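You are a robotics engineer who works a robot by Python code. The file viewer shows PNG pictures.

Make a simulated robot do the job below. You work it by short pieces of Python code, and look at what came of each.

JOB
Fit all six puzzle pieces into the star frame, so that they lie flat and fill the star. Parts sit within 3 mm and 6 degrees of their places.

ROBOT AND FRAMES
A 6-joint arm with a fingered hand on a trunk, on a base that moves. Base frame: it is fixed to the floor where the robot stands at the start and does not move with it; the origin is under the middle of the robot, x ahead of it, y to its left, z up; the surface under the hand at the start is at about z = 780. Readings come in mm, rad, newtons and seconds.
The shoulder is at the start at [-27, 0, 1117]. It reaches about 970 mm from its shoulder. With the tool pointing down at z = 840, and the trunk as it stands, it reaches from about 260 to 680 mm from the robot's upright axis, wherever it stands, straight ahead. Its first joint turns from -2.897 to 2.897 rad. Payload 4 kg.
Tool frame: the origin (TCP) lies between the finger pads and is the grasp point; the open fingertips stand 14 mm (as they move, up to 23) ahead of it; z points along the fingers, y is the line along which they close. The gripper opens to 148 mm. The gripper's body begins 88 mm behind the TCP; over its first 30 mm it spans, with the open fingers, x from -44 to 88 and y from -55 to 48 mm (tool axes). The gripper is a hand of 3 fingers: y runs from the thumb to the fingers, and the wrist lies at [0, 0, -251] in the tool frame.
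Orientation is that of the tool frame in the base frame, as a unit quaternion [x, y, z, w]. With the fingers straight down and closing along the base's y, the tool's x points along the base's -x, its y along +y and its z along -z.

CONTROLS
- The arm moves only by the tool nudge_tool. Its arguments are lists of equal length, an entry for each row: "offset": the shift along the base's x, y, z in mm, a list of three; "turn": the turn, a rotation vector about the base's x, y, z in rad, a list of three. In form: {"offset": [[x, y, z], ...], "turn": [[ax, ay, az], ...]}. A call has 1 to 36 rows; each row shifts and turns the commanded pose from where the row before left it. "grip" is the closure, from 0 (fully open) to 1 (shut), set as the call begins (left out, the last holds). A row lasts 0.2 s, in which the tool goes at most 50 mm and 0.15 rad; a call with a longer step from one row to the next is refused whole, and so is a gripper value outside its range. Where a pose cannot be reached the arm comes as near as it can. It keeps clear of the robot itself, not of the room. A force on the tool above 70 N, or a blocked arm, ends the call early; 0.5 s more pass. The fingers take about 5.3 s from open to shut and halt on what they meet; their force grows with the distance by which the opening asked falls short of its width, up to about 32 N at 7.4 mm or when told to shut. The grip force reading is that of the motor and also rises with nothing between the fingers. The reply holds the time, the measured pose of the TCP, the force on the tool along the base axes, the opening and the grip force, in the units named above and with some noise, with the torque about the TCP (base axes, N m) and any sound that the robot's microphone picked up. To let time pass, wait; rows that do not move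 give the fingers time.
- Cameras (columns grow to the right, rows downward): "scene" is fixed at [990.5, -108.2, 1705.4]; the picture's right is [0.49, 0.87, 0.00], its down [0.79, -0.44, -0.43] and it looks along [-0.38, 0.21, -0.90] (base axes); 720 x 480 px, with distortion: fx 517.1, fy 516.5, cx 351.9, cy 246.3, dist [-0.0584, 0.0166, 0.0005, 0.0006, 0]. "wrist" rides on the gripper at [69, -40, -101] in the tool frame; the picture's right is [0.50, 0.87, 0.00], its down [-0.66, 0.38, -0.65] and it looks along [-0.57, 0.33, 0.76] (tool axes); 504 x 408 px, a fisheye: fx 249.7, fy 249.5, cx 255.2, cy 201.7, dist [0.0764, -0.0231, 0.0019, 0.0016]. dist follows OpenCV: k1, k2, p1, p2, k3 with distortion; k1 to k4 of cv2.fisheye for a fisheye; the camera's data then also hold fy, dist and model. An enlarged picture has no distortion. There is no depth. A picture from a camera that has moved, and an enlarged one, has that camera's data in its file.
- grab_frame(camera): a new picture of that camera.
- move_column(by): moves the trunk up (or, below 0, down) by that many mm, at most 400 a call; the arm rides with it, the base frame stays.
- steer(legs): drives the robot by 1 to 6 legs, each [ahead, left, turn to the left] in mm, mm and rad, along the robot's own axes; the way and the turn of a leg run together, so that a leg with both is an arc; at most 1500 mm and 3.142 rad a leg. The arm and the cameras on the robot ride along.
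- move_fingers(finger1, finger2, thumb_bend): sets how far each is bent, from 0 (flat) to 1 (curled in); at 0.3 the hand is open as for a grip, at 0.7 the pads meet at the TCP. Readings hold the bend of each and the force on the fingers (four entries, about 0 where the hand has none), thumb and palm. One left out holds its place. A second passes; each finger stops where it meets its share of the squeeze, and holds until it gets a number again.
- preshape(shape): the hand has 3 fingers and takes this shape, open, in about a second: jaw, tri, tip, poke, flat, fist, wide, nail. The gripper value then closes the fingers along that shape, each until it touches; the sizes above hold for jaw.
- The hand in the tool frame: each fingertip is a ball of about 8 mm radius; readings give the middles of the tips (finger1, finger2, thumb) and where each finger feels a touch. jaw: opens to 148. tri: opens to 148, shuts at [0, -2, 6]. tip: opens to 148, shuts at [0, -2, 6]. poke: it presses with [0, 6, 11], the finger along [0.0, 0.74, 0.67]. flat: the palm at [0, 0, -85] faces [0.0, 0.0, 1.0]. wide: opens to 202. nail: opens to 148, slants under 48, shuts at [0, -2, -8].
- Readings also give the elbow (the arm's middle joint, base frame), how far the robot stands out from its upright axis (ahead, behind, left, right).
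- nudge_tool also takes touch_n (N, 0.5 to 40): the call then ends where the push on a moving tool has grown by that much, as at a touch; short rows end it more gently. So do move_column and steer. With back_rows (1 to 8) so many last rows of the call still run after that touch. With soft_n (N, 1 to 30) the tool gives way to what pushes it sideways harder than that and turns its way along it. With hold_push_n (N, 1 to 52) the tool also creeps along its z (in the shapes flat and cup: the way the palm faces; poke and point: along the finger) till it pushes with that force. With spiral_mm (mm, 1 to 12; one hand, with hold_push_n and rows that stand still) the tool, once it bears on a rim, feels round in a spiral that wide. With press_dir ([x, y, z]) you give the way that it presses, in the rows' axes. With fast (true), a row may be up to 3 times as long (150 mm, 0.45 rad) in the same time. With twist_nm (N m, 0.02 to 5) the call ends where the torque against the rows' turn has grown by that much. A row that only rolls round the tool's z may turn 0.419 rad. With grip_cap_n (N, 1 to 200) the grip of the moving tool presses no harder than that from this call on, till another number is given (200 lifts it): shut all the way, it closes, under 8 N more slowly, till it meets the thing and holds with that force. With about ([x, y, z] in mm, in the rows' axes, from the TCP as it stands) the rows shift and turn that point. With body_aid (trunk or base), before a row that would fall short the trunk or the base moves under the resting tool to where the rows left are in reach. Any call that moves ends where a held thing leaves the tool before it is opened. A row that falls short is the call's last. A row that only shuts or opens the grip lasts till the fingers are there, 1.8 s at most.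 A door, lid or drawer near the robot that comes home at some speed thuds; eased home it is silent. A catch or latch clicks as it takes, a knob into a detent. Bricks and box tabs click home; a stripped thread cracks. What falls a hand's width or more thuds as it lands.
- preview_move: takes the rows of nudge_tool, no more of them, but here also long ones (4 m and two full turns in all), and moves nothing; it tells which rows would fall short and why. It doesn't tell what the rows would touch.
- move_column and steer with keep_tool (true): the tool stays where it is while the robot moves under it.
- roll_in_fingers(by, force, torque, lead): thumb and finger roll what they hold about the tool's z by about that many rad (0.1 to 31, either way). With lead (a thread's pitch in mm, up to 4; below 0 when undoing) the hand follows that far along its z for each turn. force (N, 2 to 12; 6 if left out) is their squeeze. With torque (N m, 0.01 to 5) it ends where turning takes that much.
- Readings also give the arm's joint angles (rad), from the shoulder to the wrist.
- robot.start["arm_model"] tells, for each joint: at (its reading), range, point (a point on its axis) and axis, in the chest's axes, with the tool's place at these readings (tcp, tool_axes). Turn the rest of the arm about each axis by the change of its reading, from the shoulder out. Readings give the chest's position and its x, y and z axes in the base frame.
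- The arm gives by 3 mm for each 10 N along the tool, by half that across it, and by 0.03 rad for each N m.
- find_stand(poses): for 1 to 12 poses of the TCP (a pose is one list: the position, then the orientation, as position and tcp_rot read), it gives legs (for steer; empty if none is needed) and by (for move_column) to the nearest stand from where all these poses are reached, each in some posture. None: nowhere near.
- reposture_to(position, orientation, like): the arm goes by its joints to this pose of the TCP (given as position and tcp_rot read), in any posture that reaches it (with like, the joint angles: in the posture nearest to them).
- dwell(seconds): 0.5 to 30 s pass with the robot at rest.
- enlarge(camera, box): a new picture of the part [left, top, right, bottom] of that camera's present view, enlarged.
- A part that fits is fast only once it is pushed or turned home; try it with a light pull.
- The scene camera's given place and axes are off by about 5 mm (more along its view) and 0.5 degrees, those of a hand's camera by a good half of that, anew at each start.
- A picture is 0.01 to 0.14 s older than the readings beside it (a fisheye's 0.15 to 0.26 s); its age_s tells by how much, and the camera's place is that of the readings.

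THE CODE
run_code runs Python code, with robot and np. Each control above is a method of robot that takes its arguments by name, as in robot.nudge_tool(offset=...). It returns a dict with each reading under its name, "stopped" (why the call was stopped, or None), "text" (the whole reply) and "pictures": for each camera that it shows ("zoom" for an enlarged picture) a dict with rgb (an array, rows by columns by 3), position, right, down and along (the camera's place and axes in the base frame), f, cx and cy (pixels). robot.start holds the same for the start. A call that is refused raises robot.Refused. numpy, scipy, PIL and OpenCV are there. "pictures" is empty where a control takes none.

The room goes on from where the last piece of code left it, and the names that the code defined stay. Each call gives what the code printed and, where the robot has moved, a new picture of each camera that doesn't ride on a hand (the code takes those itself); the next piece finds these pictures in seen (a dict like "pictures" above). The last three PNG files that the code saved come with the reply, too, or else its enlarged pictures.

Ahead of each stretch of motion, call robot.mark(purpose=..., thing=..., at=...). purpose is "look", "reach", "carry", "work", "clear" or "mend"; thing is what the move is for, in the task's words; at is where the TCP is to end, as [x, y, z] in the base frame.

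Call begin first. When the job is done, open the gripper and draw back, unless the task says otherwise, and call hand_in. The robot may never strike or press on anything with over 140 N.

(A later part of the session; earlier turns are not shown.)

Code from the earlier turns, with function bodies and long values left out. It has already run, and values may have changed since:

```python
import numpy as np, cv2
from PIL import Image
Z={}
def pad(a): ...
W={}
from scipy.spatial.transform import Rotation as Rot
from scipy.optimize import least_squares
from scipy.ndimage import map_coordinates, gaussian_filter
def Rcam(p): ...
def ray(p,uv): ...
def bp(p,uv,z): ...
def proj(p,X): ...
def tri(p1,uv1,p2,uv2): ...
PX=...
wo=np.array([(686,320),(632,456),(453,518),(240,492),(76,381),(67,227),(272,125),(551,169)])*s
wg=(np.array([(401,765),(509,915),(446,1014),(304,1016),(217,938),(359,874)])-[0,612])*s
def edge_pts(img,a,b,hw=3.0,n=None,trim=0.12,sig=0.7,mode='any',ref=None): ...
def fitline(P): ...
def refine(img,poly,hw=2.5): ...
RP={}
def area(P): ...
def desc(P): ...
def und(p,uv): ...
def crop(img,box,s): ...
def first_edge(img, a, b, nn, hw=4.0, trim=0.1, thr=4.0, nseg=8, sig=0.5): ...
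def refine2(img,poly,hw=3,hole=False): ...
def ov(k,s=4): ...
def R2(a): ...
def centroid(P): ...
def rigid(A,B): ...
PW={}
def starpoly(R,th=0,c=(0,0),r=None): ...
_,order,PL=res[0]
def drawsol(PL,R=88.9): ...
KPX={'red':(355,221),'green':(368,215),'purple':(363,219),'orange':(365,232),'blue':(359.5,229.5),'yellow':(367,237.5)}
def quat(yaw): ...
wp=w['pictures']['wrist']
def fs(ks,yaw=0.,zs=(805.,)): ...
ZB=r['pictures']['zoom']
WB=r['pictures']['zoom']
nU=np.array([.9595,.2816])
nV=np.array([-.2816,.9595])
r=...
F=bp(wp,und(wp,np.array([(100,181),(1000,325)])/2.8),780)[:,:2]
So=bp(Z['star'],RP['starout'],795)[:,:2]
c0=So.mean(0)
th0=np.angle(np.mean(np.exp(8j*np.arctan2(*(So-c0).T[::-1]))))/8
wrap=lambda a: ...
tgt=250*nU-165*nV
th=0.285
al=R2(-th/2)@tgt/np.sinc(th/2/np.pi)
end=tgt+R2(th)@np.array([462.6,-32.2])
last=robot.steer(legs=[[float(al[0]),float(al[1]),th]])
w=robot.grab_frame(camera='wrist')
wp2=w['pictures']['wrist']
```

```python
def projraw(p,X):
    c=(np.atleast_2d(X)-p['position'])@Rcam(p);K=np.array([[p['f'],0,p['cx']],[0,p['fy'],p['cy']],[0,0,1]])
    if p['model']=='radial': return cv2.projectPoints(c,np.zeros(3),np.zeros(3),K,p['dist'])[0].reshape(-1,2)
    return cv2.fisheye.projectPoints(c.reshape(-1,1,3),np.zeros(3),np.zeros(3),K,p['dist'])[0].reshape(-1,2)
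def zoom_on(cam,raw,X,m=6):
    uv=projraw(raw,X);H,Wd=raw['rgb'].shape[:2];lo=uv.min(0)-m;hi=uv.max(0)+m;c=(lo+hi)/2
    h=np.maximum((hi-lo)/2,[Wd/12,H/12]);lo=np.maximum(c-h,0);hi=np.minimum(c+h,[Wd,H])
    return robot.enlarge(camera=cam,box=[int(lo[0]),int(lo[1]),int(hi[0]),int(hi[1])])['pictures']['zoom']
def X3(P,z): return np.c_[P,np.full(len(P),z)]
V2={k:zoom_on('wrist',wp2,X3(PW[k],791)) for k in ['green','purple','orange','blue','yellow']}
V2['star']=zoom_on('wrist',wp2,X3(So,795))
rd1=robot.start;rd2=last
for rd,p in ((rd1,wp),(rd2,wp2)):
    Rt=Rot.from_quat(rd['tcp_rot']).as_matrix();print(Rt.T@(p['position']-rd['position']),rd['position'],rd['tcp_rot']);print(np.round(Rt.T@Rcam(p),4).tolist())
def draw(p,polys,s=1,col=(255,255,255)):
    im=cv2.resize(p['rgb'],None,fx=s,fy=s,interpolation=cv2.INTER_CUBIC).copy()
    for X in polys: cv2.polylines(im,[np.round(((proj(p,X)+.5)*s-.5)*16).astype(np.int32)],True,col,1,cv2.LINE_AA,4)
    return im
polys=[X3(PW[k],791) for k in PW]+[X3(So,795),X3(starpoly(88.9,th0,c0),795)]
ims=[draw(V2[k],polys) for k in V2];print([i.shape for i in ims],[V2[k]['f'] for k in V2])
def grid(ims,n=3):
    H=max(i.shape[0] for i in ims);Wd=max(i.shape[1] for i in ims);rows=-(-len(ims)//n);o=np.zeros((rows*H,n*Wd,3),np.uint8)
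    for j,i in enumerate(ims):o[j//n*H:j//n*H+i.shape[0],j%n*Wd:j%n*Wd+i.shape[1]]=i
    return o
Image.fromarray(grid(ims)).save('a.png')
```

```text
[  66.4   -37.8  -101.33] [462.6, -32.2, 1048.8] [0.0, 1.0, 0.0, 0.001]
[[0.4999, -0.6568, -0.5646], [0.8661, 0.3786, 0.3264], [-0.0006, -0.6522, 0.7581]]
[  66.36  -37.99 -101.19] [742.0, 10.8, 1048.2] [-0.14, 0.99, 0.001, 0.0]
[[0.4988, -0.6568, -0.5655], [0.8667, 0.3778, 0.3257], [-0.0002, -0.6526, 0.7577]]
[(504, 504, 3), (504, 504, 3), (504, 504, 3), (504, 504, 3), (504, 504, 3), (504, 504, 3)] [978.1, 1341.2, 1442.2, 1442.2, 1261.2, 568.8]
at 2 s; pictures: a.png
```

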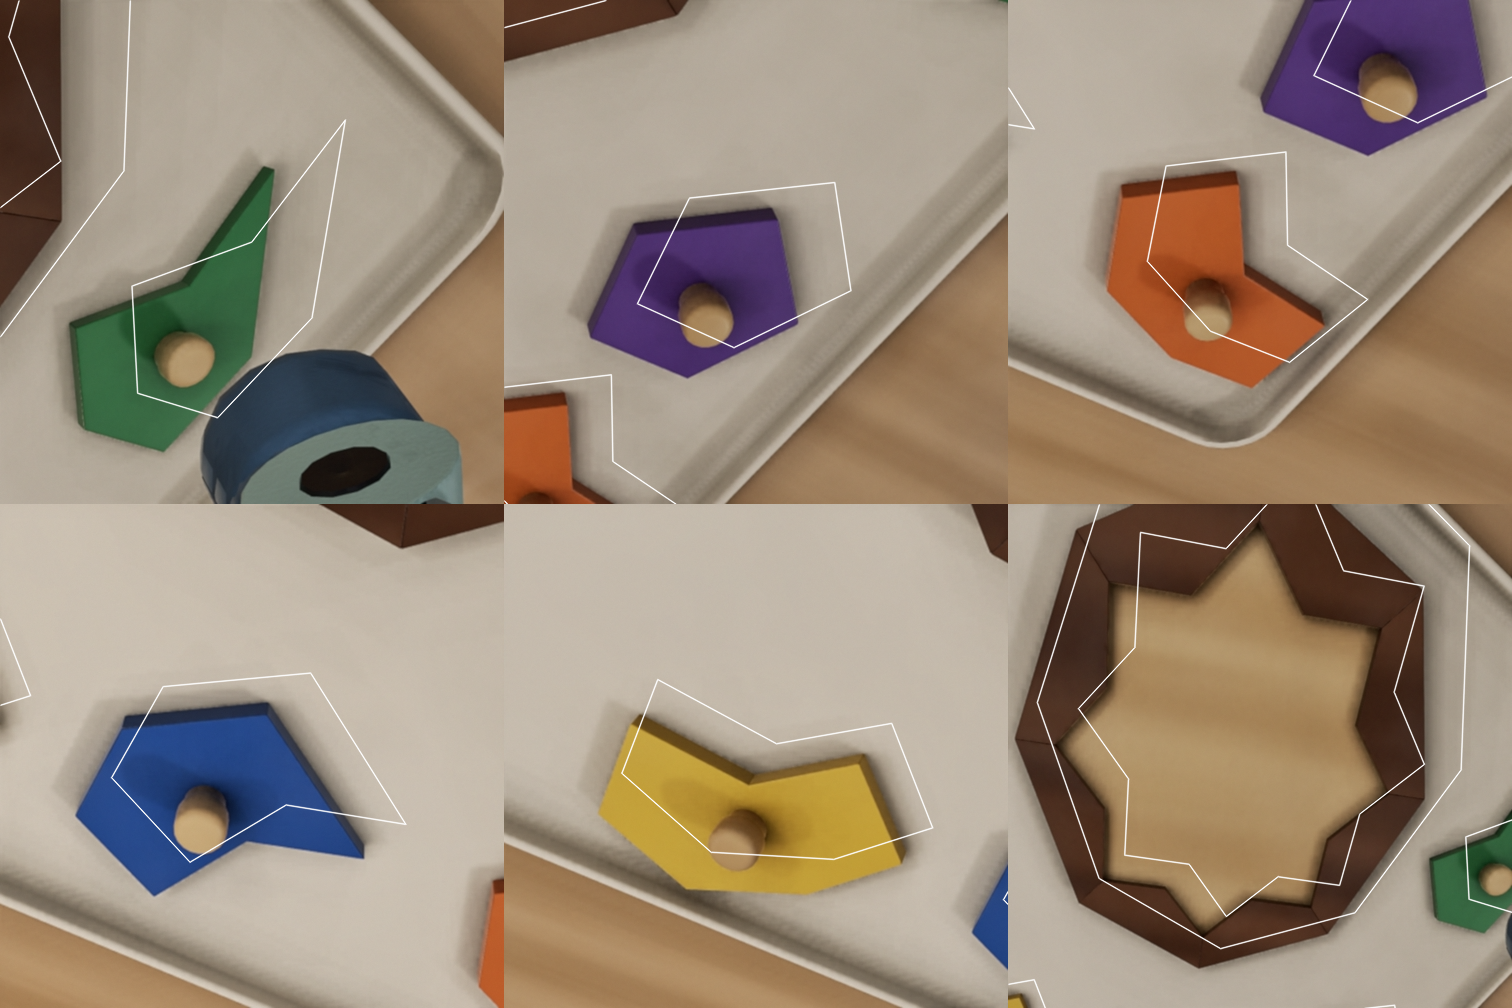

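```python
man={'green':[(274,170),(251,358),(164,452),(85,429),(76,330),(193,285)],
'purple':[(640,233),(778,219),(798,323),(688,377),(592,337)],
'orange':[(1123,198),(1239,184),(1244,275),(1322,325),(1252,387),(1172,358),(1107,291)],
'blue':[(124,728),(270,715),(363,858),(247,841),(155,895),(76,816)],
'yellow':[(632,723),(749,785),(861,765),(901,864),(805,894),(686,889),(599,812)],
'star':[(1079,529),(1015,738),(1079,902),(1199,967),(1328,933),(1424,798),(1424,589)]}
offs={k:np.array([j%3*504,j//3*504]) for j,k in enumerate(V2)}
pts3={k:X3(PW[k],791) for k in PW};pts3['star']=X3(So,795)
obs=[] # (camkey,pic,obj,idx,uv)
for k in pts3:
    for i,uv in enumerate(proj(Z[k],pts3[k])):obs.append(('s',Z[k],k,i,uv))
for k in man:
    uv=np.array(man[k])-offs[k];Q=bp(V2[k],uv,791)[:,:2]-[20,-3]
    for u,q in zip(uv,Q):
        d=np.linalg.norm(pts3[k][:,:2]-q,axis=1);obs.append(('w',V2[k],k,d.argmin(),u))
for i in range(8):obs.append(('w',W['star'],'star',(i+1)%8,wo[i]))
for i in range(6):
    q=bp(Z['green'],PX['green'][i],791)[0,:2];obs.append(('w',W['green'],'green',np.linalg.norm(PW['green']-q,axis=1).argmin(),wg[i]))
def corr(p,c):
    R=Rcam(p);q=dict(p);q['position']=p['position']+R@c[:3];R=R@Rot.from_rotvec(c[3:6]/1000).as_matrix()
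    q['right'],q['down'],q['along']=R.T;return q
keys=[(k,i) for k in pts3 for i in range(len(pts3[k]))]
def f(x):
    cs,cw,zp,zf=x[:6],x[6:12],x[12],x[13];P=dict(zip(keys,x[14:].reshape(-1,2)));r=[];cache={}
    for ck,p,k,i,uv in obs:
        if id(p) not in cache:cache[id(p)]=corr(p,cs if ck=='s' else cw)
        r.append(proj(cache[id(p)],np.r_[P[(k,i)],zf if k=='star' else zp])[0]-uv)
    return np.r_[np.ravel(r),cs/[5,5,8,9,9,9],cw/[3,3,4,5,5,5]]
x0=np.r_[np.zeros(12),791,795,np.ravel([pts3[k][i,:2] for k,i in keys])]
s1=least_squares(f,x0);print(s1.x[:14],np.std(s1.fun));print(np.sqrt(np.diag(np.linalg.inv(s1.jac.T@s1.jac)))[:14])
P1=dict(zip(keys,s1.x[14:].reshape(-1,2)))
PW1={k:np.array([P1[(k,i)] for i in range(len(pts3[k]))]) for k in pts3}
for k in PW1:print(k,centroid(PW1[k]))
```

```text
[  2.25   4.87  -3.51  -9.03   7.1   -4.35   1.41  -0.04  -0.78   1.08  -0.16   3.66 788.96 794.03] 0.5354687393969519
[3.3  3.37 3.95 3.07 2.61 2.4  2.55 2.62 3.08 1.42 1.96 1.91 3.29 3.26]
red [ 707.82 -172.61]
green [626.22 148.67]
purple [761.06 187.99]
orange [849.99 216.75]
blue [882.81  86.08]
yellow [932.96 -12.01]
star [702.53   1.11]
at 2 s; pictures: none, as the robot has not moved
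```

```python
from scipy.interpolate import PchipInterpolator
CS=s1.x[:6].copy();CW=s1.x[6:12].copy()
def pos(): return np.array(last['position'],float)
def yawof(rd):
    M=Rot.from_quat(rd['tcp_rot']).as_matrix();return np.arctan2(-M[1,0],-M[0,0])
def tiltof(rd):
    z=Rot.from_quat(rd['tcp_rot']).as_matrix()[:,2];return np.cross([0,0,-1],z)
def bez(C,s):
    from math import comb
    n=len(C)-1;return sum(comb(n,i)*((1-s)**(n-i)*s**i)[:,None]*np.array(C[i],float) for i in range(n+1))
def plan(ctrl,dyaw=0.,n=None,tilt=(0,0,0),vmax=38,ys=(0,1)):
    C=[pos()]+[np.array(c,float) for c in ctrl];s=np.linspace(0,1,400);P=bez(C,s);L=np.r_[0,np.cumsum(np.linalg.norm(np.diff(P,axis=0),axis=1))]+s*1e-9
    n=int(min(36,max(n or 2,np.ceil(1.5*L[-1]/vmax),np.ceil(1.5*abs(dyaw)/0.14/(ys[1]-ys[0])))))
    t=np.linspace(0,1,n+1);u=t*t*(3-2*t);Q=bez(C,np.interp(u*L[-1],L,s))
    uy=np.clip((u-ys[0])/(ys[1]-ys[0]),0,1);Rs=[Rot.from_rotvec([0,0,dyaw*a])*Rot.from_rotvec(np.array(tilt)*b) for a,b in zip(uy,u)]
    return dict(offset=np.diff(Q,axis=0).tolist(),turn=[(b*a.inv()).as_rotvec().tolist() for a,b in zip(Rs,Rs[1:])])
LOG=[]
def do(pl,**kw):
    global last
    last=robot.nudge_tool(**pl,**kw);LOG.append(({k:v for k,v in last.items() if k!='pictures'},pl,kw));show();return last
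def show():
    print('t',last['time_s'],'pos',last['position'],'yaw %.2f'%np.degrees(yawof(last)),'tilt',tiltof(last)[:2]*1000,'F',last['contact_force'],'T',last['wrist_torque'],'w',last['grip_width'],'gf',last['grasp_force'],'stop',last['stopped']);print('  tips',last['fingertips'],last['finger forces'],'q',last['joint angles'])
def mark(p,t,at): robot.mark(purpose=p,thing=t,at=[float(x) for x in at])
g=centroid(PW1['green'])
pl=plan([[*g,930],[*g,845]],np.radians(-20)-yawof(last),n=21)
print(robot.preview_move(**pl)['text'])
mark('reach','green puzzle piece',[*g,809])
do(pl,grip=0.81);print(last['text'],last['pictures'].keys())
wp3=robot.grab_frame(camera='wrist')['pictures']['wrist']
V3={'green':zoom_on('wrist',corr(wp3,CW),X3(PW1['green'],789),12)}
Image.fromarray(cv2.resize(wp3['rgb'],None,fx=2,fy=2,interpolation=cv2.INTER_CUBIC)).save('a.png')
Image.fromarray(draw(corr(V3['green'],CW),[X3(PW1['green'],789)],2)).save('b.png')
```

```text
every row is in reach
fingertips at the last pose, as now bent (base frame): [[573.0, 212.0, 839.0], [706.0, 163.0, 839.0], [597.0, 72.0, 839.0]]
t 7.1 pos [625.2, 148.2, 845.3] yaw -19.92 tilt [ 1.97 -0.35] F [-0.2, 0.7, 0.9] T [-0.01, -0.01, 0.0] w 28.4 gf 0.0 stop None
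  tips [[19.4, 11.8, 5.3], [-18.7, 10.7, 5.5], [0.0, -20.6, 5.2]] [0.0, 0.0, 0.0, 0.0, 0.0, 0.0] q [-0.305, 0.513, 0.0, 2.058, -0.098, 0.436, -0.55]
time_s: 7.1
position: [625.2, 148.2, 845.3]
tcp_rot: [0.173, 0.985, 0.001, 0.0]
contact_force: [-0.2, 0.7, 0.9]
wrist_torque: [-0.01, -0.01, 0.0]
grip_width: 28.4
grasp_force: 0.0
shape: jaw
bend: [0.63, 0.63, 0.62]
finger forces: [0.0, 0.0, 0.0, 0.0, 0.0, 0.0]
fingertips: [[19.4, 11.8, 5.3], [-18.7, 10.7, 5.5], [0.0, -20.6, 5.2]]
joint angles: [-0.305, 0.513, 0.0, 2.058, -0.098, 0.436, -0.55]
elbow: [482.6, 36.5, 1390.6]
joints allow a turn about the tool's z of: [3.491, -2.443]
trunk travel left (down, up): [-267.0, 49.0]
robot x, y, heading: [287.2, -86.4, 0.284]
stands out: [454.0, 283.0, 341.0, 260.0]
chest position: [233.9, -101.3, 1120.6]
chest axes: [[0.9515, 0.2741, -0.14], [-0.2768, 0.9609, 0.0], [0.1345, 0.0387, 0.9902]] dict_keys([])
at 7 s; pictures: scene, a.png, b.png
```

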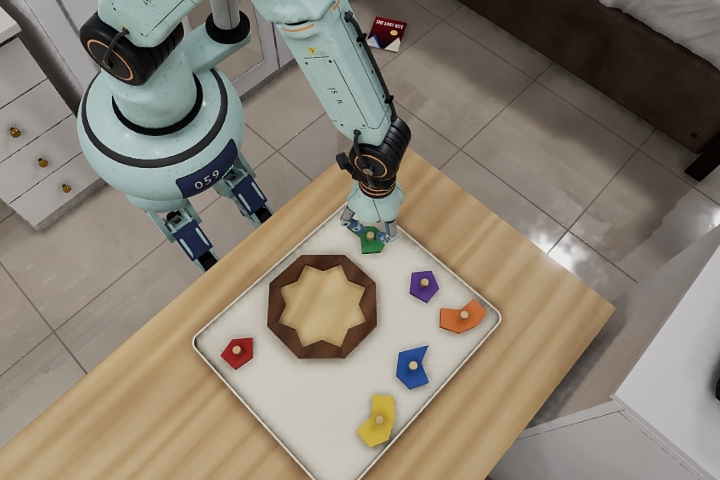

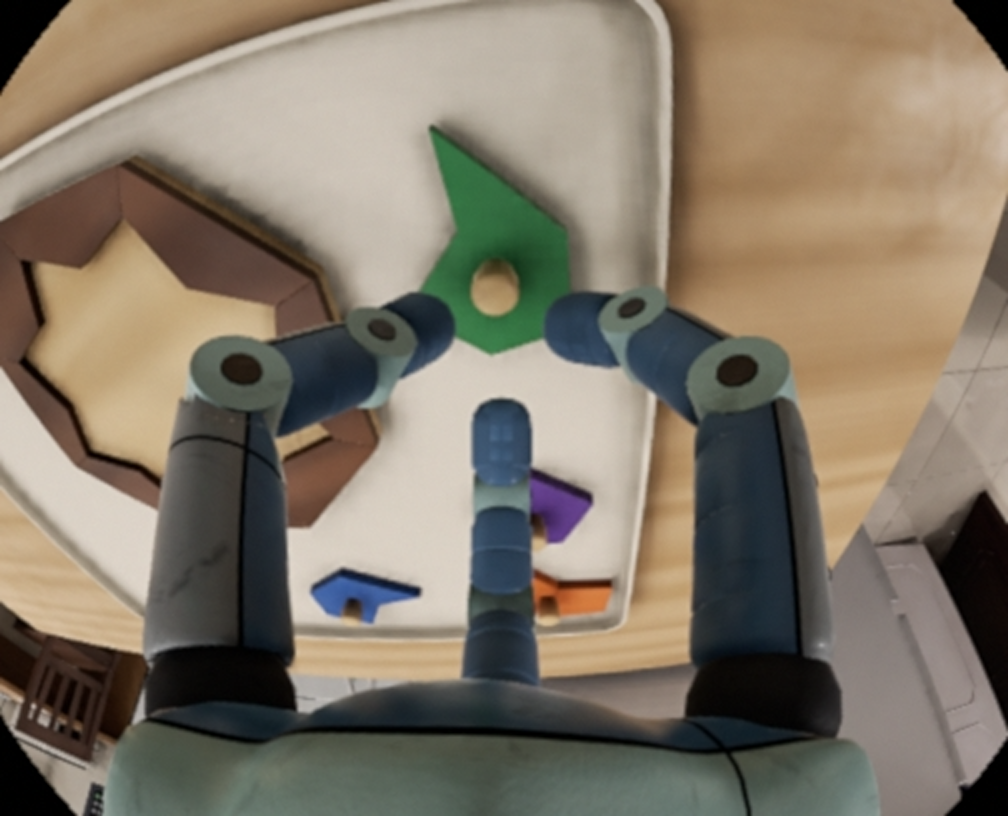

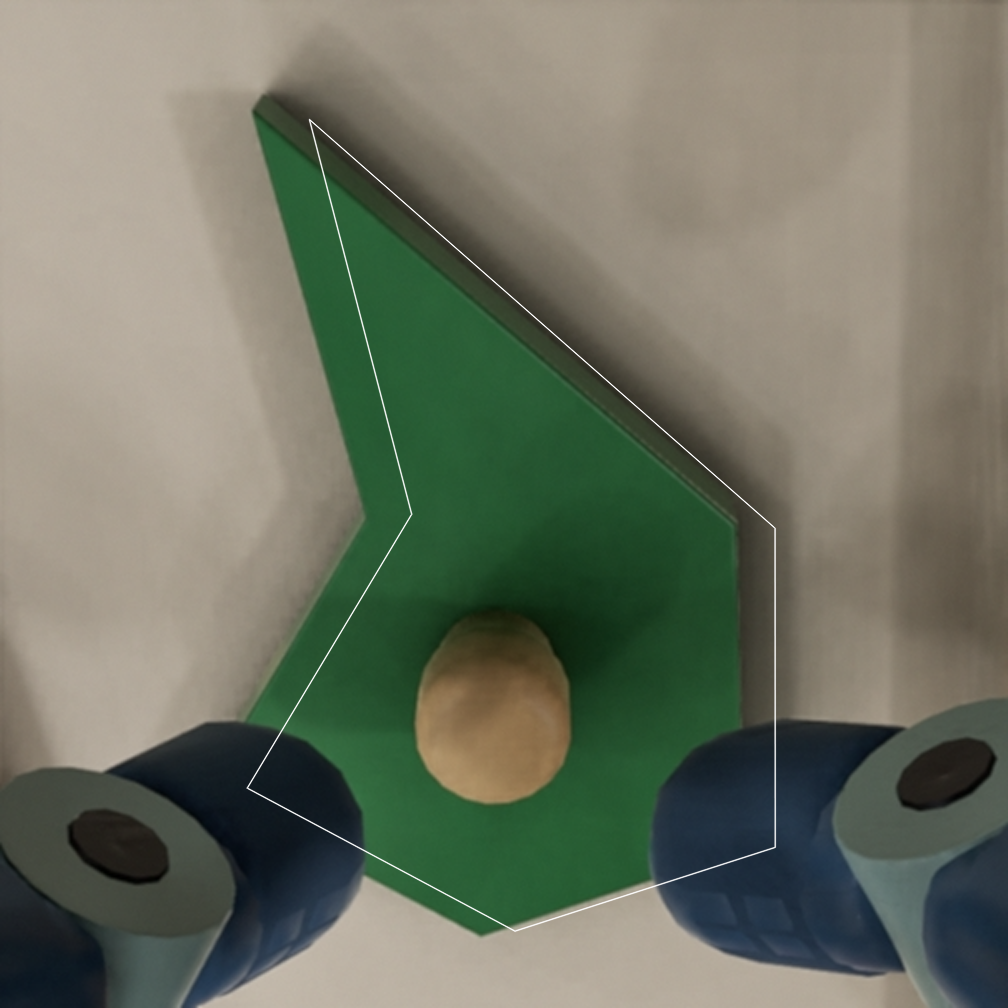

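```python
rd3=last
V3['star']=robot.enlarge(camera='wrist',box=[40,70,200,270])['pictures']['zoom']
V3['blue']=zoom_on('wrist',corr(wp3,CW),X3(PW1['blue'],789),12)
V3['tips']=robot.enlarge(camera='wrist',box=[165,130,340,270])['pictures']['zoom']
S3=robot.enlarge(camera='scene',box=[310,180,430,260])['pictures']['zoom']
def tipsW(rd): return np.array(rd['fingertips'])@Rot.from_quat(rd['tcp_rot']).as_matrix().T+rd['position']
def ballsil(p,c,r=8):
    d=c-p['position'];D=np.linalg.norm(d);d/=D;a=np.cross(d,[1,0,0]);a/=np.linalg.norm(a);b=np.cross(d,a);t=np.linspace(0,2*np.pi,40)[:,None]
    return c+r*D/np.sqrt(D*D-r*r)*(np.cos(t)*a+np.sin(t)*b)
p=corr(V3['tips'],CW);Image.fromarray(draw(p,[ballsil(p,c) for c in tipsW(last)],2)).save('a.png')
p=corr(S3,CS);Image.fromarray(draw(p,[ballsil(p,c) for c in tipsW(last)],2)).save('b.png')
Image.fromarray(grid([draw(corr(V3[k],CW),[X3(PW1[k],794 if k=='star' else 789)],1.5) for k in ('star','blue')],2)).save('c.png')
```

```text
at 7 s; pictures: a.png, b.png, c.png
```

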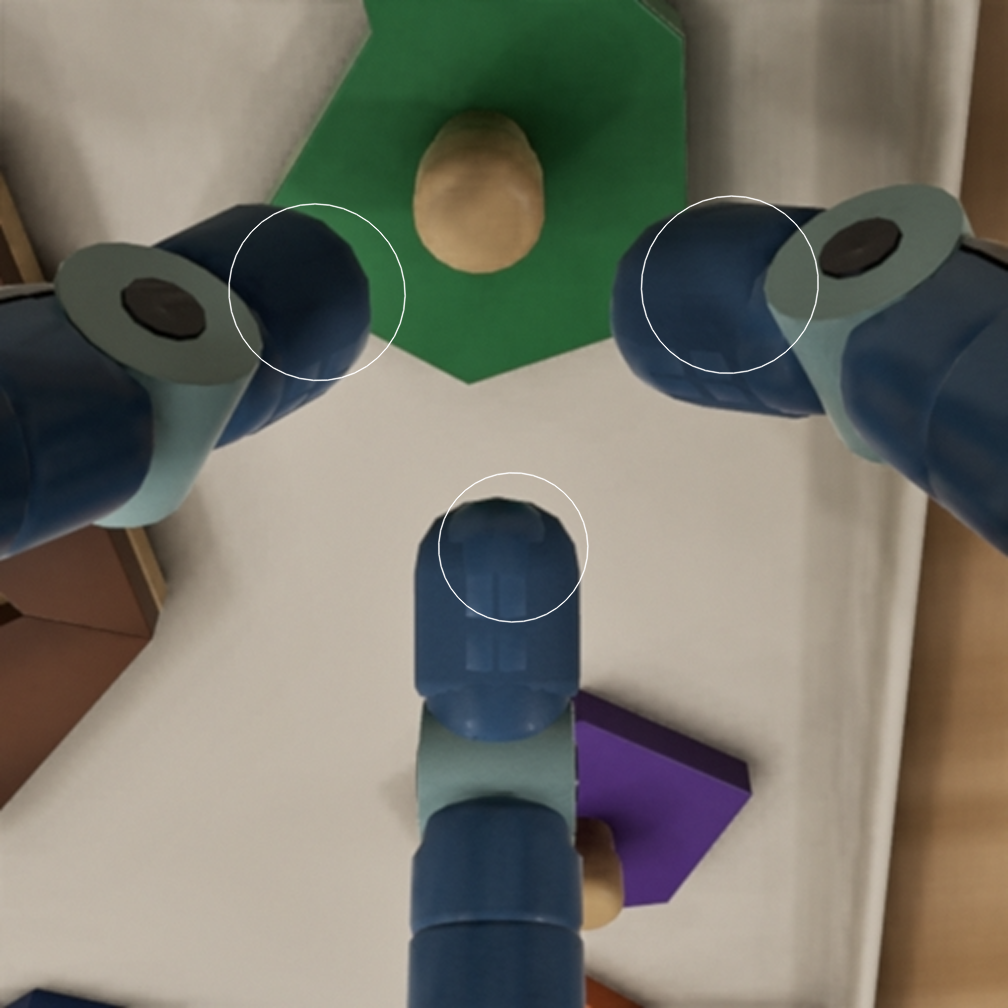

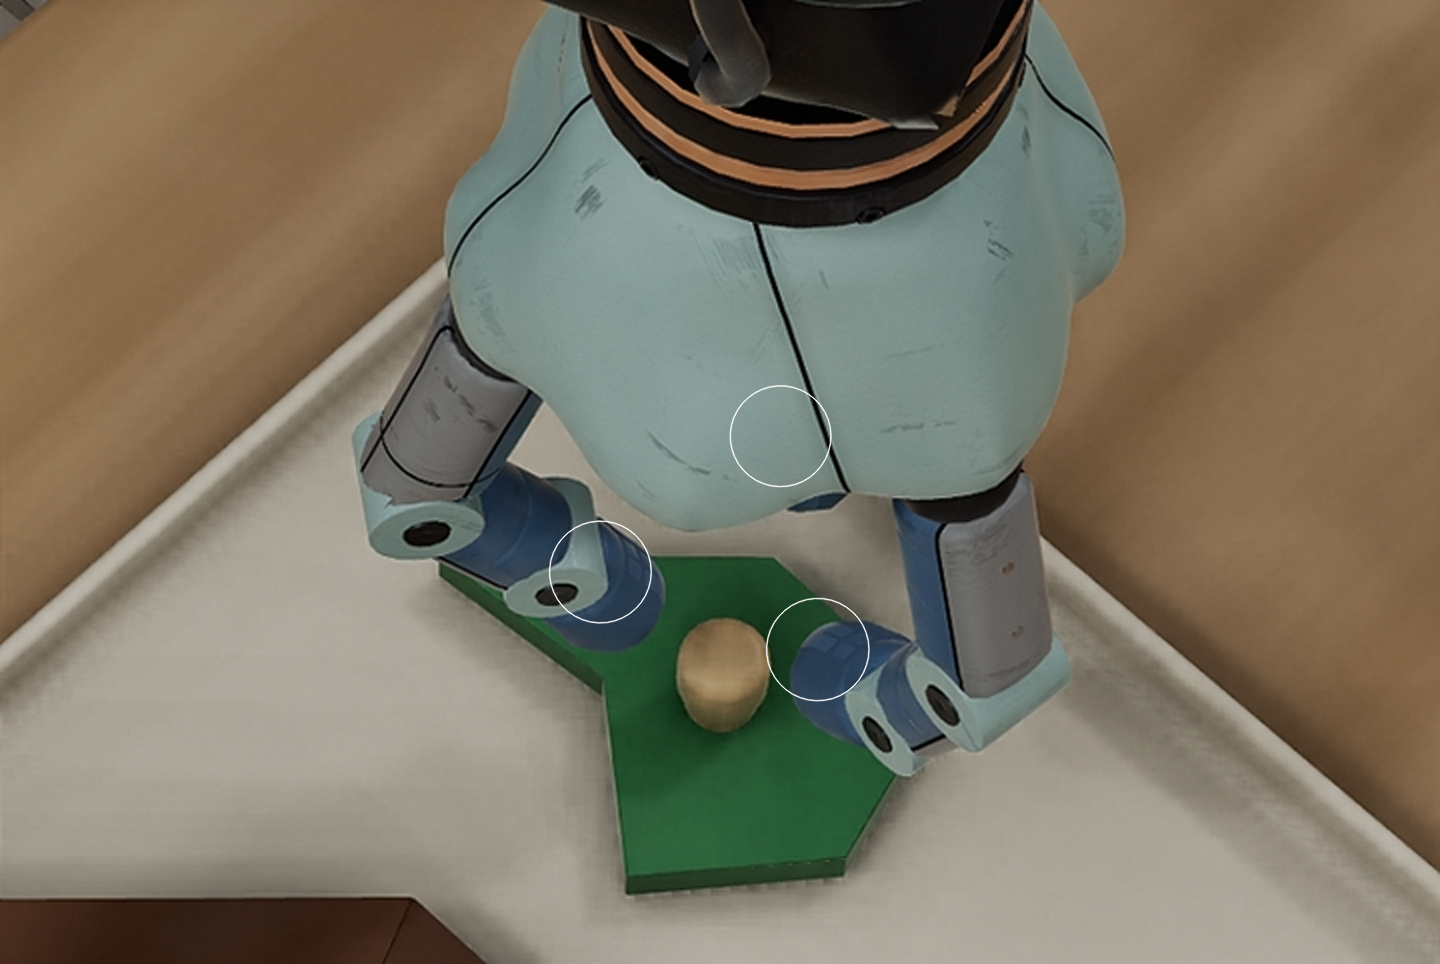

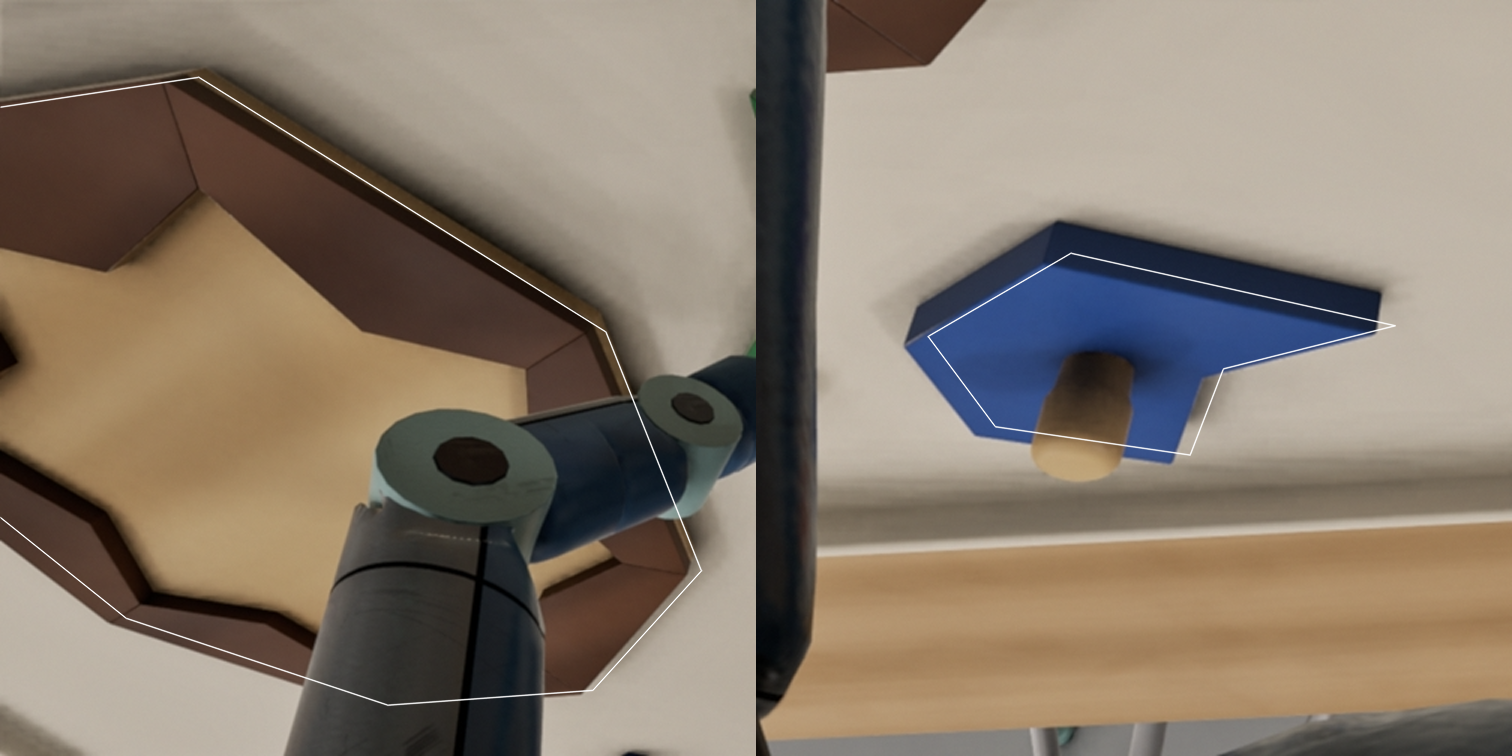

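```python
def cls(V,k):
    hsv=cv2.cvtColor((np.clip(V,0,255)/255).astype(np.float32).reshape(1,-1,3),cv2.COLOR_RGB2HSV)[0];h,s,v=hsv.T
    if k=='red':return ((h<9)|(h>340))&(s>.5)&(v>.25)
    if k=='orange':return (h>12)&(h<29)&(s>.6)&(v>.45)
    if k=='yellow':return (h>41)&(h<58)&(s>.58)&(v>.4)
    if k=='green':return (h>110)&(h<160)&(s>.4)&(v>.17)
    if k=='blue':return (h>210)&(h<232)&(s>.55)&(v>.27)
    if k=='purple':return (h>250)&(h<290)&(s>.4)&(v>.2)
    if k=='frame':return ((h<28)|(h>350))&(s>.15)&(v<.52)&(v>.17)
def measure(p,X,k,hw=4,hole=False,step=5,trim=2.0,mask=None,rel=0.3,thr=2.5):
    # X: ccw 3D polygon. returns edge index and pixel of the top face's border
    img=p.get('fl');img=p['rgb'].astype(np.float32) if img is None else img
    H,Wd=img.shape[:2];N=len(X);E=[];U=[];off=np.arange(-hw-2,hw+2.01,0.25);Rc=Rcam(p)
    for i in range(N):
        A,Bq=X[i],X[(i+1)%N];T=(Bq-A)/np.linalg.norm(Bq-A);A=A+trim*T;Bq=Bq-trim*T
        if min((A-p['position'])@Rc[:,2],(Bq-p['position'])@Rc[:,2])<15:continue
        a,b,o=proj(p,[A,Bq,A+np.array([T[1],-T[0],0])*(-.1 if hole else .1)]);L=np.linalg.norm(b-a);t=(b-a)/L;nn=np.array([t[1],-t[0]]);nn*=np.sign(nn@(o-a))
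        C=a+np.arange(step/2,L,step)[:,None]*t;m=hw+4
        C=C[(C[:,0]>m)&(C[:,0]<Wd-m)&(C[:,1]>m)&(C[:,1]<H-m)]
        if mask is not None and len(C):C=C[mask[C[:,1].astype(int),C[:,0].astype(int)]==0]
        if not len(C):continue
        P=C[:,None,None]+np.arange(-2,3)[None,:,None,None]*t+off[None,None,:,None]*nn
        V=np.stack([map_coordinates(img[...,c],[P[...,1],P[...,0]],order=1,mode='nearest') for c in range(3)],-1).mean(1)
        ok=cls(V[:,:6].mean(1),k);V=gaussian_filter(V,(0,2,0),mode='nearest');G=np.linalg.norm(np.gradient(V,axis=1),axis=2)*4
        for c,g in zip(C[ok],G[ok]):
            js=np.nonzero((g[1:-1]>=g[:-2])&(g[1:-1]>g[2:])&(g[1:-1]>max(thr,rel*g.max())))[0]+1
            if len(js) and abs(off[js[0]])<=hw:
                j=js[0];d=0.5*(g[j-1]-g[j+1])/(g[j-1]-2*g[j]+g[j+1]);E.append(i);U.append(c+(off[j]+d*.25)*nn)
    return np.array(E,int),np.array(U).reshape(-1,2)
def eres(p,X,E,U):
    c=(X-p['position'])@Rcam(p);n=np.cross(c,np.roll(c,-1,0));n/=np.linalg.norm(n[:,:2],axis=1)[:,None]
    return (n[E]*np.c_[U[:,0]-p['cx'],U[:,1]-p['cy'],np.full(len(U),p['f'])]).sum(1)
# model
M0={k:PW1[k].copy() for k in PW};c1=centroid(PW1['star']);th1=np.angle(np.mean(np.exp(8j*np.arctan2(*(PW1['star']-c1).T[::-1]))))/8
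def octa(R,th,c):a=th+np.arange(8)*np.pi/4;return np.c_[R*np.cos(a),R*np.sin(a)]+c
def unpack(x):
    o={};i=0
    for k in PW:n=len(PW[k])*2;o[k]=X3(x[i:i+n].reshape(-1,2),789.);i+=n
    cx,cy,th,R,r,Ro,zf=x[i:i+7];o['in']=X3(starpoly(R,th,(cx,cy),r),zf);o['out']=X3(octa(Ro,th,(cx,cy)),zf)
    return o,x[i:i+7],x[i+7:].reshape(-1,6)
# initial pose of view 3 from corners
g3=(np.array([(252,111),(735,526),(482,936),(365,519)])+.5)/2-.5;s3=(np.array([(163,86),(584,337),(684,574),(110,622)])+.5)/1.5-.5
def near(p,uv,P,z):return X3(np.array([P[np.linalg.norm(P-q[:2],axis=1).argmin()] for q in bp(corr(p,CW),uv,z)]),z)
Xg=near(V3['green'],g3,PW1['green'],789);Xs=near(V3['star'],s3,PW1['star'],794)
c3=least_squares(lambda c:np.r_[(proj(corr(V3['green'],c),Xg)-g3).ravel(),(proj(corr(V3['star'],c),Xs)-s3).ravel()],CW);print(c3.x,c3.fun)
views=[list(Z.values()),[W['star'],W['green'],W['low'],W['all']],list(V2.values()),[V3['green'],V3['star'],V3['blue']]]
x=np.r_[np.concatenate([M0[k].ravel() for k in PW]),c1,th1,88.9,68.05,108.8,794,CS,CW,CW,c3.x]
def sideok(p,X,E,hole,T=7):
    # drop edges whose side face shows as a thin sliver
    N=len(X);mid=(X+np.roll(X,-1,0))/2;t=np.roll(X,-1,0)-X;n=np.c_[t[:,1],-t[:,0]]*(-1 if hole else 1)
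    vis=((p['position']-mid)[:,:2]*n).sum(1)>0;wd=np.abs(eres(p,X,np.arange(N),proj(p,mid-[0,0,T])))
    return ~(vis&(wd<3)&(wd>0.4))[E]
for hw in (5,3,2):
    o,fr,cc=unpack(x);OB=[]
    for vi,vs in enumerate(views):
        for p in vs:
            q=corr(p,cc[vi])
            for k,X in o.items():
                E,U=measure(q,X,k if k in PW else 'frame',hw,hole=k=='in')
                if len(E):
                    ok=sideok(q,X,E,k=='in');OB.append((vi,p,k,E[ok],U[ok]))
    def f(x):
        o,fr,cc=unpack(x);ca={};r=[]
        for vi,p,k,E,U in OB:
            if id(p) not in ca:ca[id(p)]=corr(p,cc[vi])
            r.append(eres(ca[id(p)],o[k],E,U))
        return np.r_[np.concatenate(r),(fr[:2]-c1)*10,(fr[2]-th1)*1000,(fr[5]-108.8)*10]
    s2=least_squares(f,x,loss='cauchy',f_scale=0.4,x_scale='jac',max_nfev=25);x=s2.x;print(len(s2.fun),np.median(np.abs(s2.fun)))
xBA=x;o,fr,cc=unpack(x);print(fr);print(cc)
for vi,vs in enumerate(views):
    p=vs[0];q=corr(p,cc[vi]);print(vi,p['position'],q['position']-p['position'],Rot.from_matrix(Rcam(q)@Rcam(p).T).as_rotvec()*1000)
for k in PW:print(k,centroid(o[k][:,:2]));desc(o[k][:,:2])
```

```text
[ 5.83 -2.04  1.4  -5.16 -3.33 10.4 ] [-0.81  2.53 -0.1   0.79 -0.52  0.03  0.12 -1.3  -0.52 -3.77  0.14 -1.29  2.73  0.13  1.34  2.09]
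4589 0.13168278849593662
4587 0.1261466529703057
4596 0.12539688476670108
[702.53   1.11  -0.11  88.98  68.09 108.8  794.08]
[[ 0.92  4.77 -6.7  -8.79  8.42 -5.09]
 [ 3.33 -1.6  -1.65 -1.9  -2.95  3.97]
 [ 4.05 -0.24 -1.86 -0.7  -5.35  1.78]
 [ 6.48 -1.71  1.48 -2.5  -3.47  6.07]]
0 [ 990.5 -108.2 1705.4] [ 6.73 -2.72  3.97] [  4.23 -12.46   0.94]
1 [ 396.  -70. 1150.] [-3.65  1.74  0.2 ] [ 1.27 -1.47 -4.93]
2 [ 688.8  -44.3 1149.3] [-3.88  1.81  1.25] [-1.5  -2.55 -4.84]
3 [550.5 134.3 947.6] [-1.45  6.33 -2.23] [ 1.76 -2.22 -6.86]
red [ 707.96 -173.28]
 area 2208 len [37.45 37.19 35.82 35.77 35.39] ang [ 99.35 101.11 122.32  89.48 127.73]
green [625.87 149.03]
 area 2768 len [36.45 35.81 32.23 37.7  55.88 35.2 ] ang [224.68  89.91 125.43 105.86 134.7   39.41]
purple [761.16 188.47]
 area 2520 len [37.65 36.77 37.79 38.75 41.35] ang [112.52  99.5  121.82 102.25 103.92]
orange [850.32 217.6 ]
 area 3504 len [37.27 37.36 32.22 35.6  36.56 36.04 36.  ] ang [103.04 137.54 154.34 100.17  90.53 224.37  90.01]
blue [883.52  86.33]
 area 3092 len [33.96 35.81 36.41 35.81 56.01 41.29] ang [127.16 114.69  89.86 225.1   50.68 112.5 ]
yellow [933.74 -12.19]
 area 3559 len [36.43 35.71 33.67 39.62 35.42 35.71 36.34] ang [224.54  90.24 110.51 129.33 157.79  97.48  90.11]
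at 7 s; pictures: none, as the robot has not moved
```

```python
def zon(p,uv,xy):
    d=ray(p,uv)[0];t=(np.array(xy)-p['position'][:2])@d[:2]/(d[:2]@d[:2]);X=p['position']+t*d;return X[2],X[:2]-xy
kb=centroid(o['blue'][:,:2]);pb=corr(V3['blue'],cc[3])
for uv in [(1097,367),(1077,461),(1088,405)]:print('knob',zon(pb,(np.array(uv)-[756,0]+.5)/1.5-.5,kb))
for uv in [(1381,291),(1057,221)]:
    u=(np.array(uv)-[756,0]+.5)/1.5-.5;q=bp(pb,u,782)[0];v=o['blue'][np.linalg.norm(o['blue']-q,axis=1).argmin()];print('bottom',zon(pb,u,v[:2]))
ps=corr(V3['star'],cc[3])
for uv in [(107,510),(279,610),(153,591)]:
    u=(np.array(uv)+.5)/1.5-.5;q=bp(ps,u,788)[0];v=o['in'][np.linalg.norm(o['in']-q,axis=1).argmin()];print('floor',zon(ps,u,v[:2]))
for k in PW:print(k,zon(corr(Z[k],cc[0]),KPX[k],centroid(o[k][:,:2])))
HV=[(views[i][0],corr(views[i][0],cc[i])) for i in (1,2,3)]
Cm=np.r_[c1,789.]
def m2b(X,g):return Rot.from_rotvec([0,0,g[3]/1000]).apply(X-Cm)*(1+g[4]/1000)+Cm+g[:3]
def fh(y):
    r=[]
    for p,q in HV:
        a=corr(p,y[5:]);r+=[(m2b(q['position'],y)-a['position'])/0.7,(Rot.from_rotvec([0,0,y[3]/1000])*Rot.from_matrix(Rcam(q)@Rcam(a).T)).as_rotvec()*1000/1.5]
    return np.r_[np.concatenate(r),y[5:]/[3,3,4,5,5,5]]
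s=least_squares(fh,np.zeros(11));print(s.x,s.fun);print(np.sqrt(np.diag(np.linalg.inv(s.jac.T@s.jac))));G=s.x[:5];CW=s.x[5:]
print('green',m2b(np.r_[centroid(o['green'][:,:2]),789],G))
pt=corr(V3['tips'],cc[3]);pS=corr(S3,cc[0])
p=corr(V3['tips'],CW);Image.fromarray(draw(p,[ballsil(p,c) for c in tipsW(last)],2)).save('a.png')
def b2m(X,praw,q):
    a=corr(praw,CW);return (X-a['position'])@Rcam(a)@Rcam(q).T/(1+G[4]/1000)+q['position']
Image.fromarray(draw(pS,[ballsil(pS,c) for c in b2m(tipsW(last),V3['tips'],pt)],2)).save('b.png')
print('tcp in model',b2m(pos(),V3['tips'],pt))
print('thumb',tri(pS,(611/2,597/2),pt,(280/2,297/2)),'f2',tri(pS,(843/2,675/2),pt,(497/2,573/2)),b2m(tipsW(last),V3['tips'],pt))
```

```text
knob (np.float64(789.1784407347657), array([0., 0.]))
knob (np.float64(805.2041508552667), array([0.11, 0.66]))
knob (np.float64(795.8226378906991), array([0.02, 0.12]))
bottom (np.float64(781.227356248217), array([-0., -0.]))
bottom (np.float64(781.500309609525), array([0.04, 0.2 ]))
floor (np.float64(787.9380668728061), array([-0.07, -0.06]))
floor (np.float64(787.7185621564423), array([0.28, 0.35]))
floor (np.float64(788.401805077984), array([-0.06, -0.06]))
red (np.float64(801.9540684344065), array([-0.03,  0.15]))
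green (np.float64(803.8001702291631), array([-0.08, -0.11]))
purple (np.float64(801.525178793272), array([0.31, 0.24]))
orange (np.float64(802.073666908275), array([0.23, 0.1 ]))
blue (np.float64(802.4045255276382), array([0.06, 0.04]))
yellow (np.float64(802.149196355259), array([-0.06, -0.04]))
[-2.12  1.09  3.32 -1.07 -9.59  5.82 -0.61 -0.85 -1.65 -4.48  4.61] [ 1.32 -1.02 -0.27  0.51  0.1   0.28 -1.41  0.03  1.21 -1.62 -0.76  0.34  0.09  0.98 -0.94  1.23 -0.36 -1.    1.94 -0.2  -0.21 -0.33 -0.9   0.92]
[1.55 1.53 3.55 2.8  2.63 1.66 2.46 3.01 0.85 1.97 2.23]
green [624.65 148.78 792.32]
tcp in model [626.56 149.21 841.89]
thumb (array([620.52, 129.92, 835.05]), array([-0.07, -0.21, -0.03])) f2 (array([650.84, 155.05, 836.68]), array([-0.14, -1.09, -0.28])) [[612.22 167.11 836.59]
 [648.   152.95 836.37]
 [619.47 129.68 836.56]]
at 7 s; pictures: a.png, b.png
```

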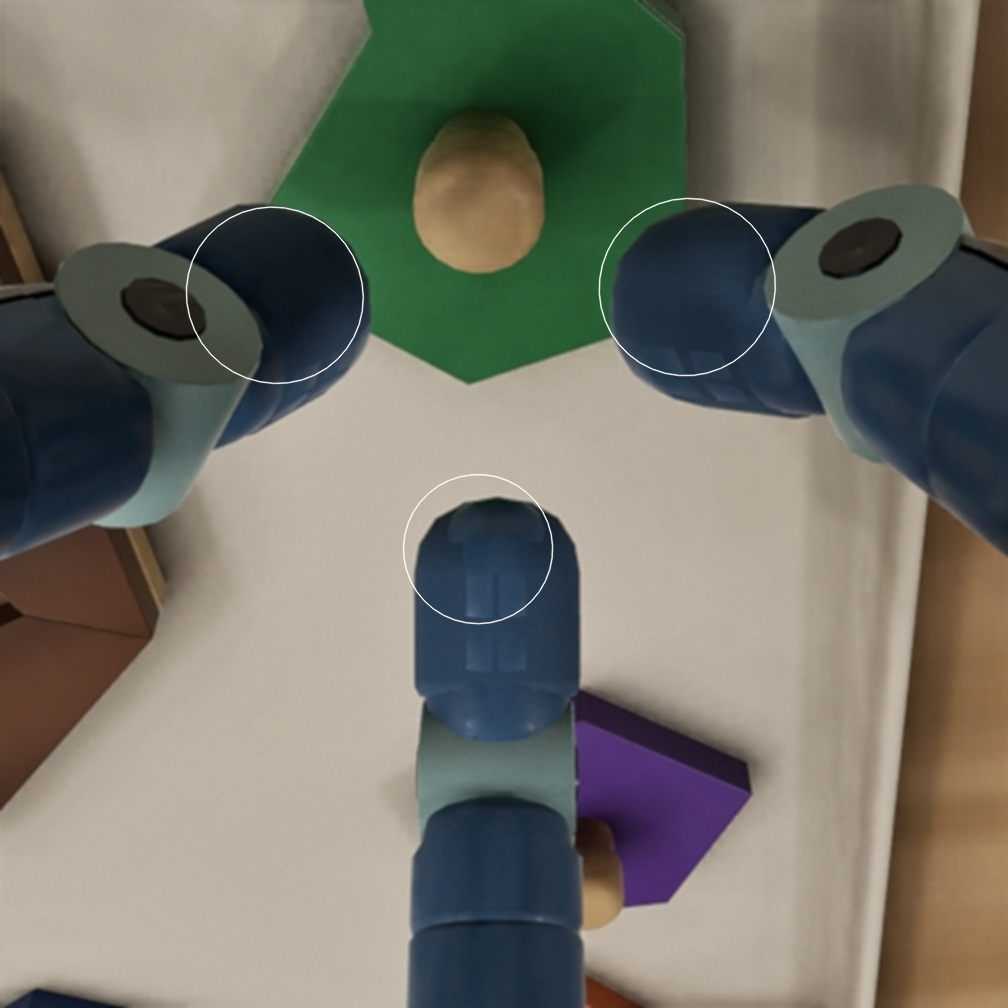

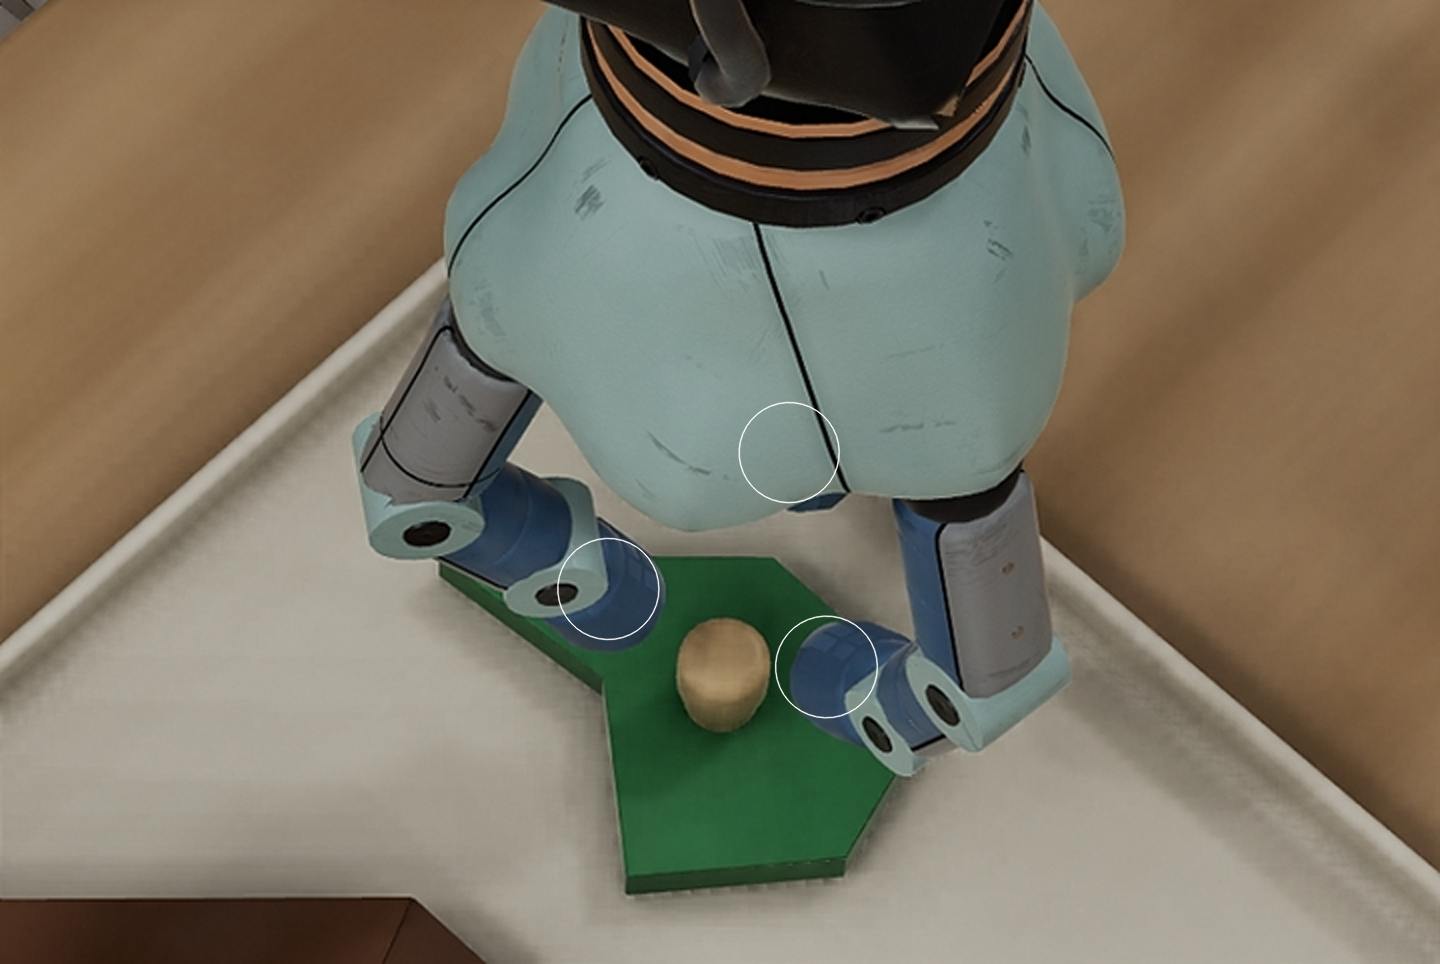

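```python
t=pos()+[-2.0,-1.0,-37.0]
mark('reach','green puzzle piece',t)
do(plan([t+[0,0,22],t],n=6),touch_n=4)
def still(n):return dict(offset=[[0,0,0]]*n,turn=[[0,0,0]]*n)
def wz(box):return robot.enlarge(camera='wrist',box=box)['pictures']['zoom']
def sz(box):return robot.enlarge(camera='scene',box=box)['pictures']['zoom']
def sv(p,f,s=2):Image.fromarray(cv2.resize(p['rgb'],None,fx=s,fy=s,interpolation=cv2.INTER_CUBIC)).save(f+'.png')
V4=wz([150,60,350,230]);S4=sz([310,190,430,270]);sv(V4,'a');sv(S4,'b',1.5);rd4=last
```

```text
t 9.1 pos [624.0, 146.3, 806.8] yaw -19.92 tilt [ 1.97 -0.35] F [-0.7, -0.9, 0.0] T [-0.03, 0.04, -0.01] w 28.4 gf 0.0 stop None
  tips [[19.4, 11.8, 5.3], [-18.7, 10.7, 5.5], [0.0, -20.6, 5.2]] [0.1, 0.0, 0.0, 0.0, 0.0, 0.0] q [-0.302, 0.602, 0.0, 2.054, -0.119, 0.354, -0.531]
at 9 s; pictures: scene, a.png, b.png
```

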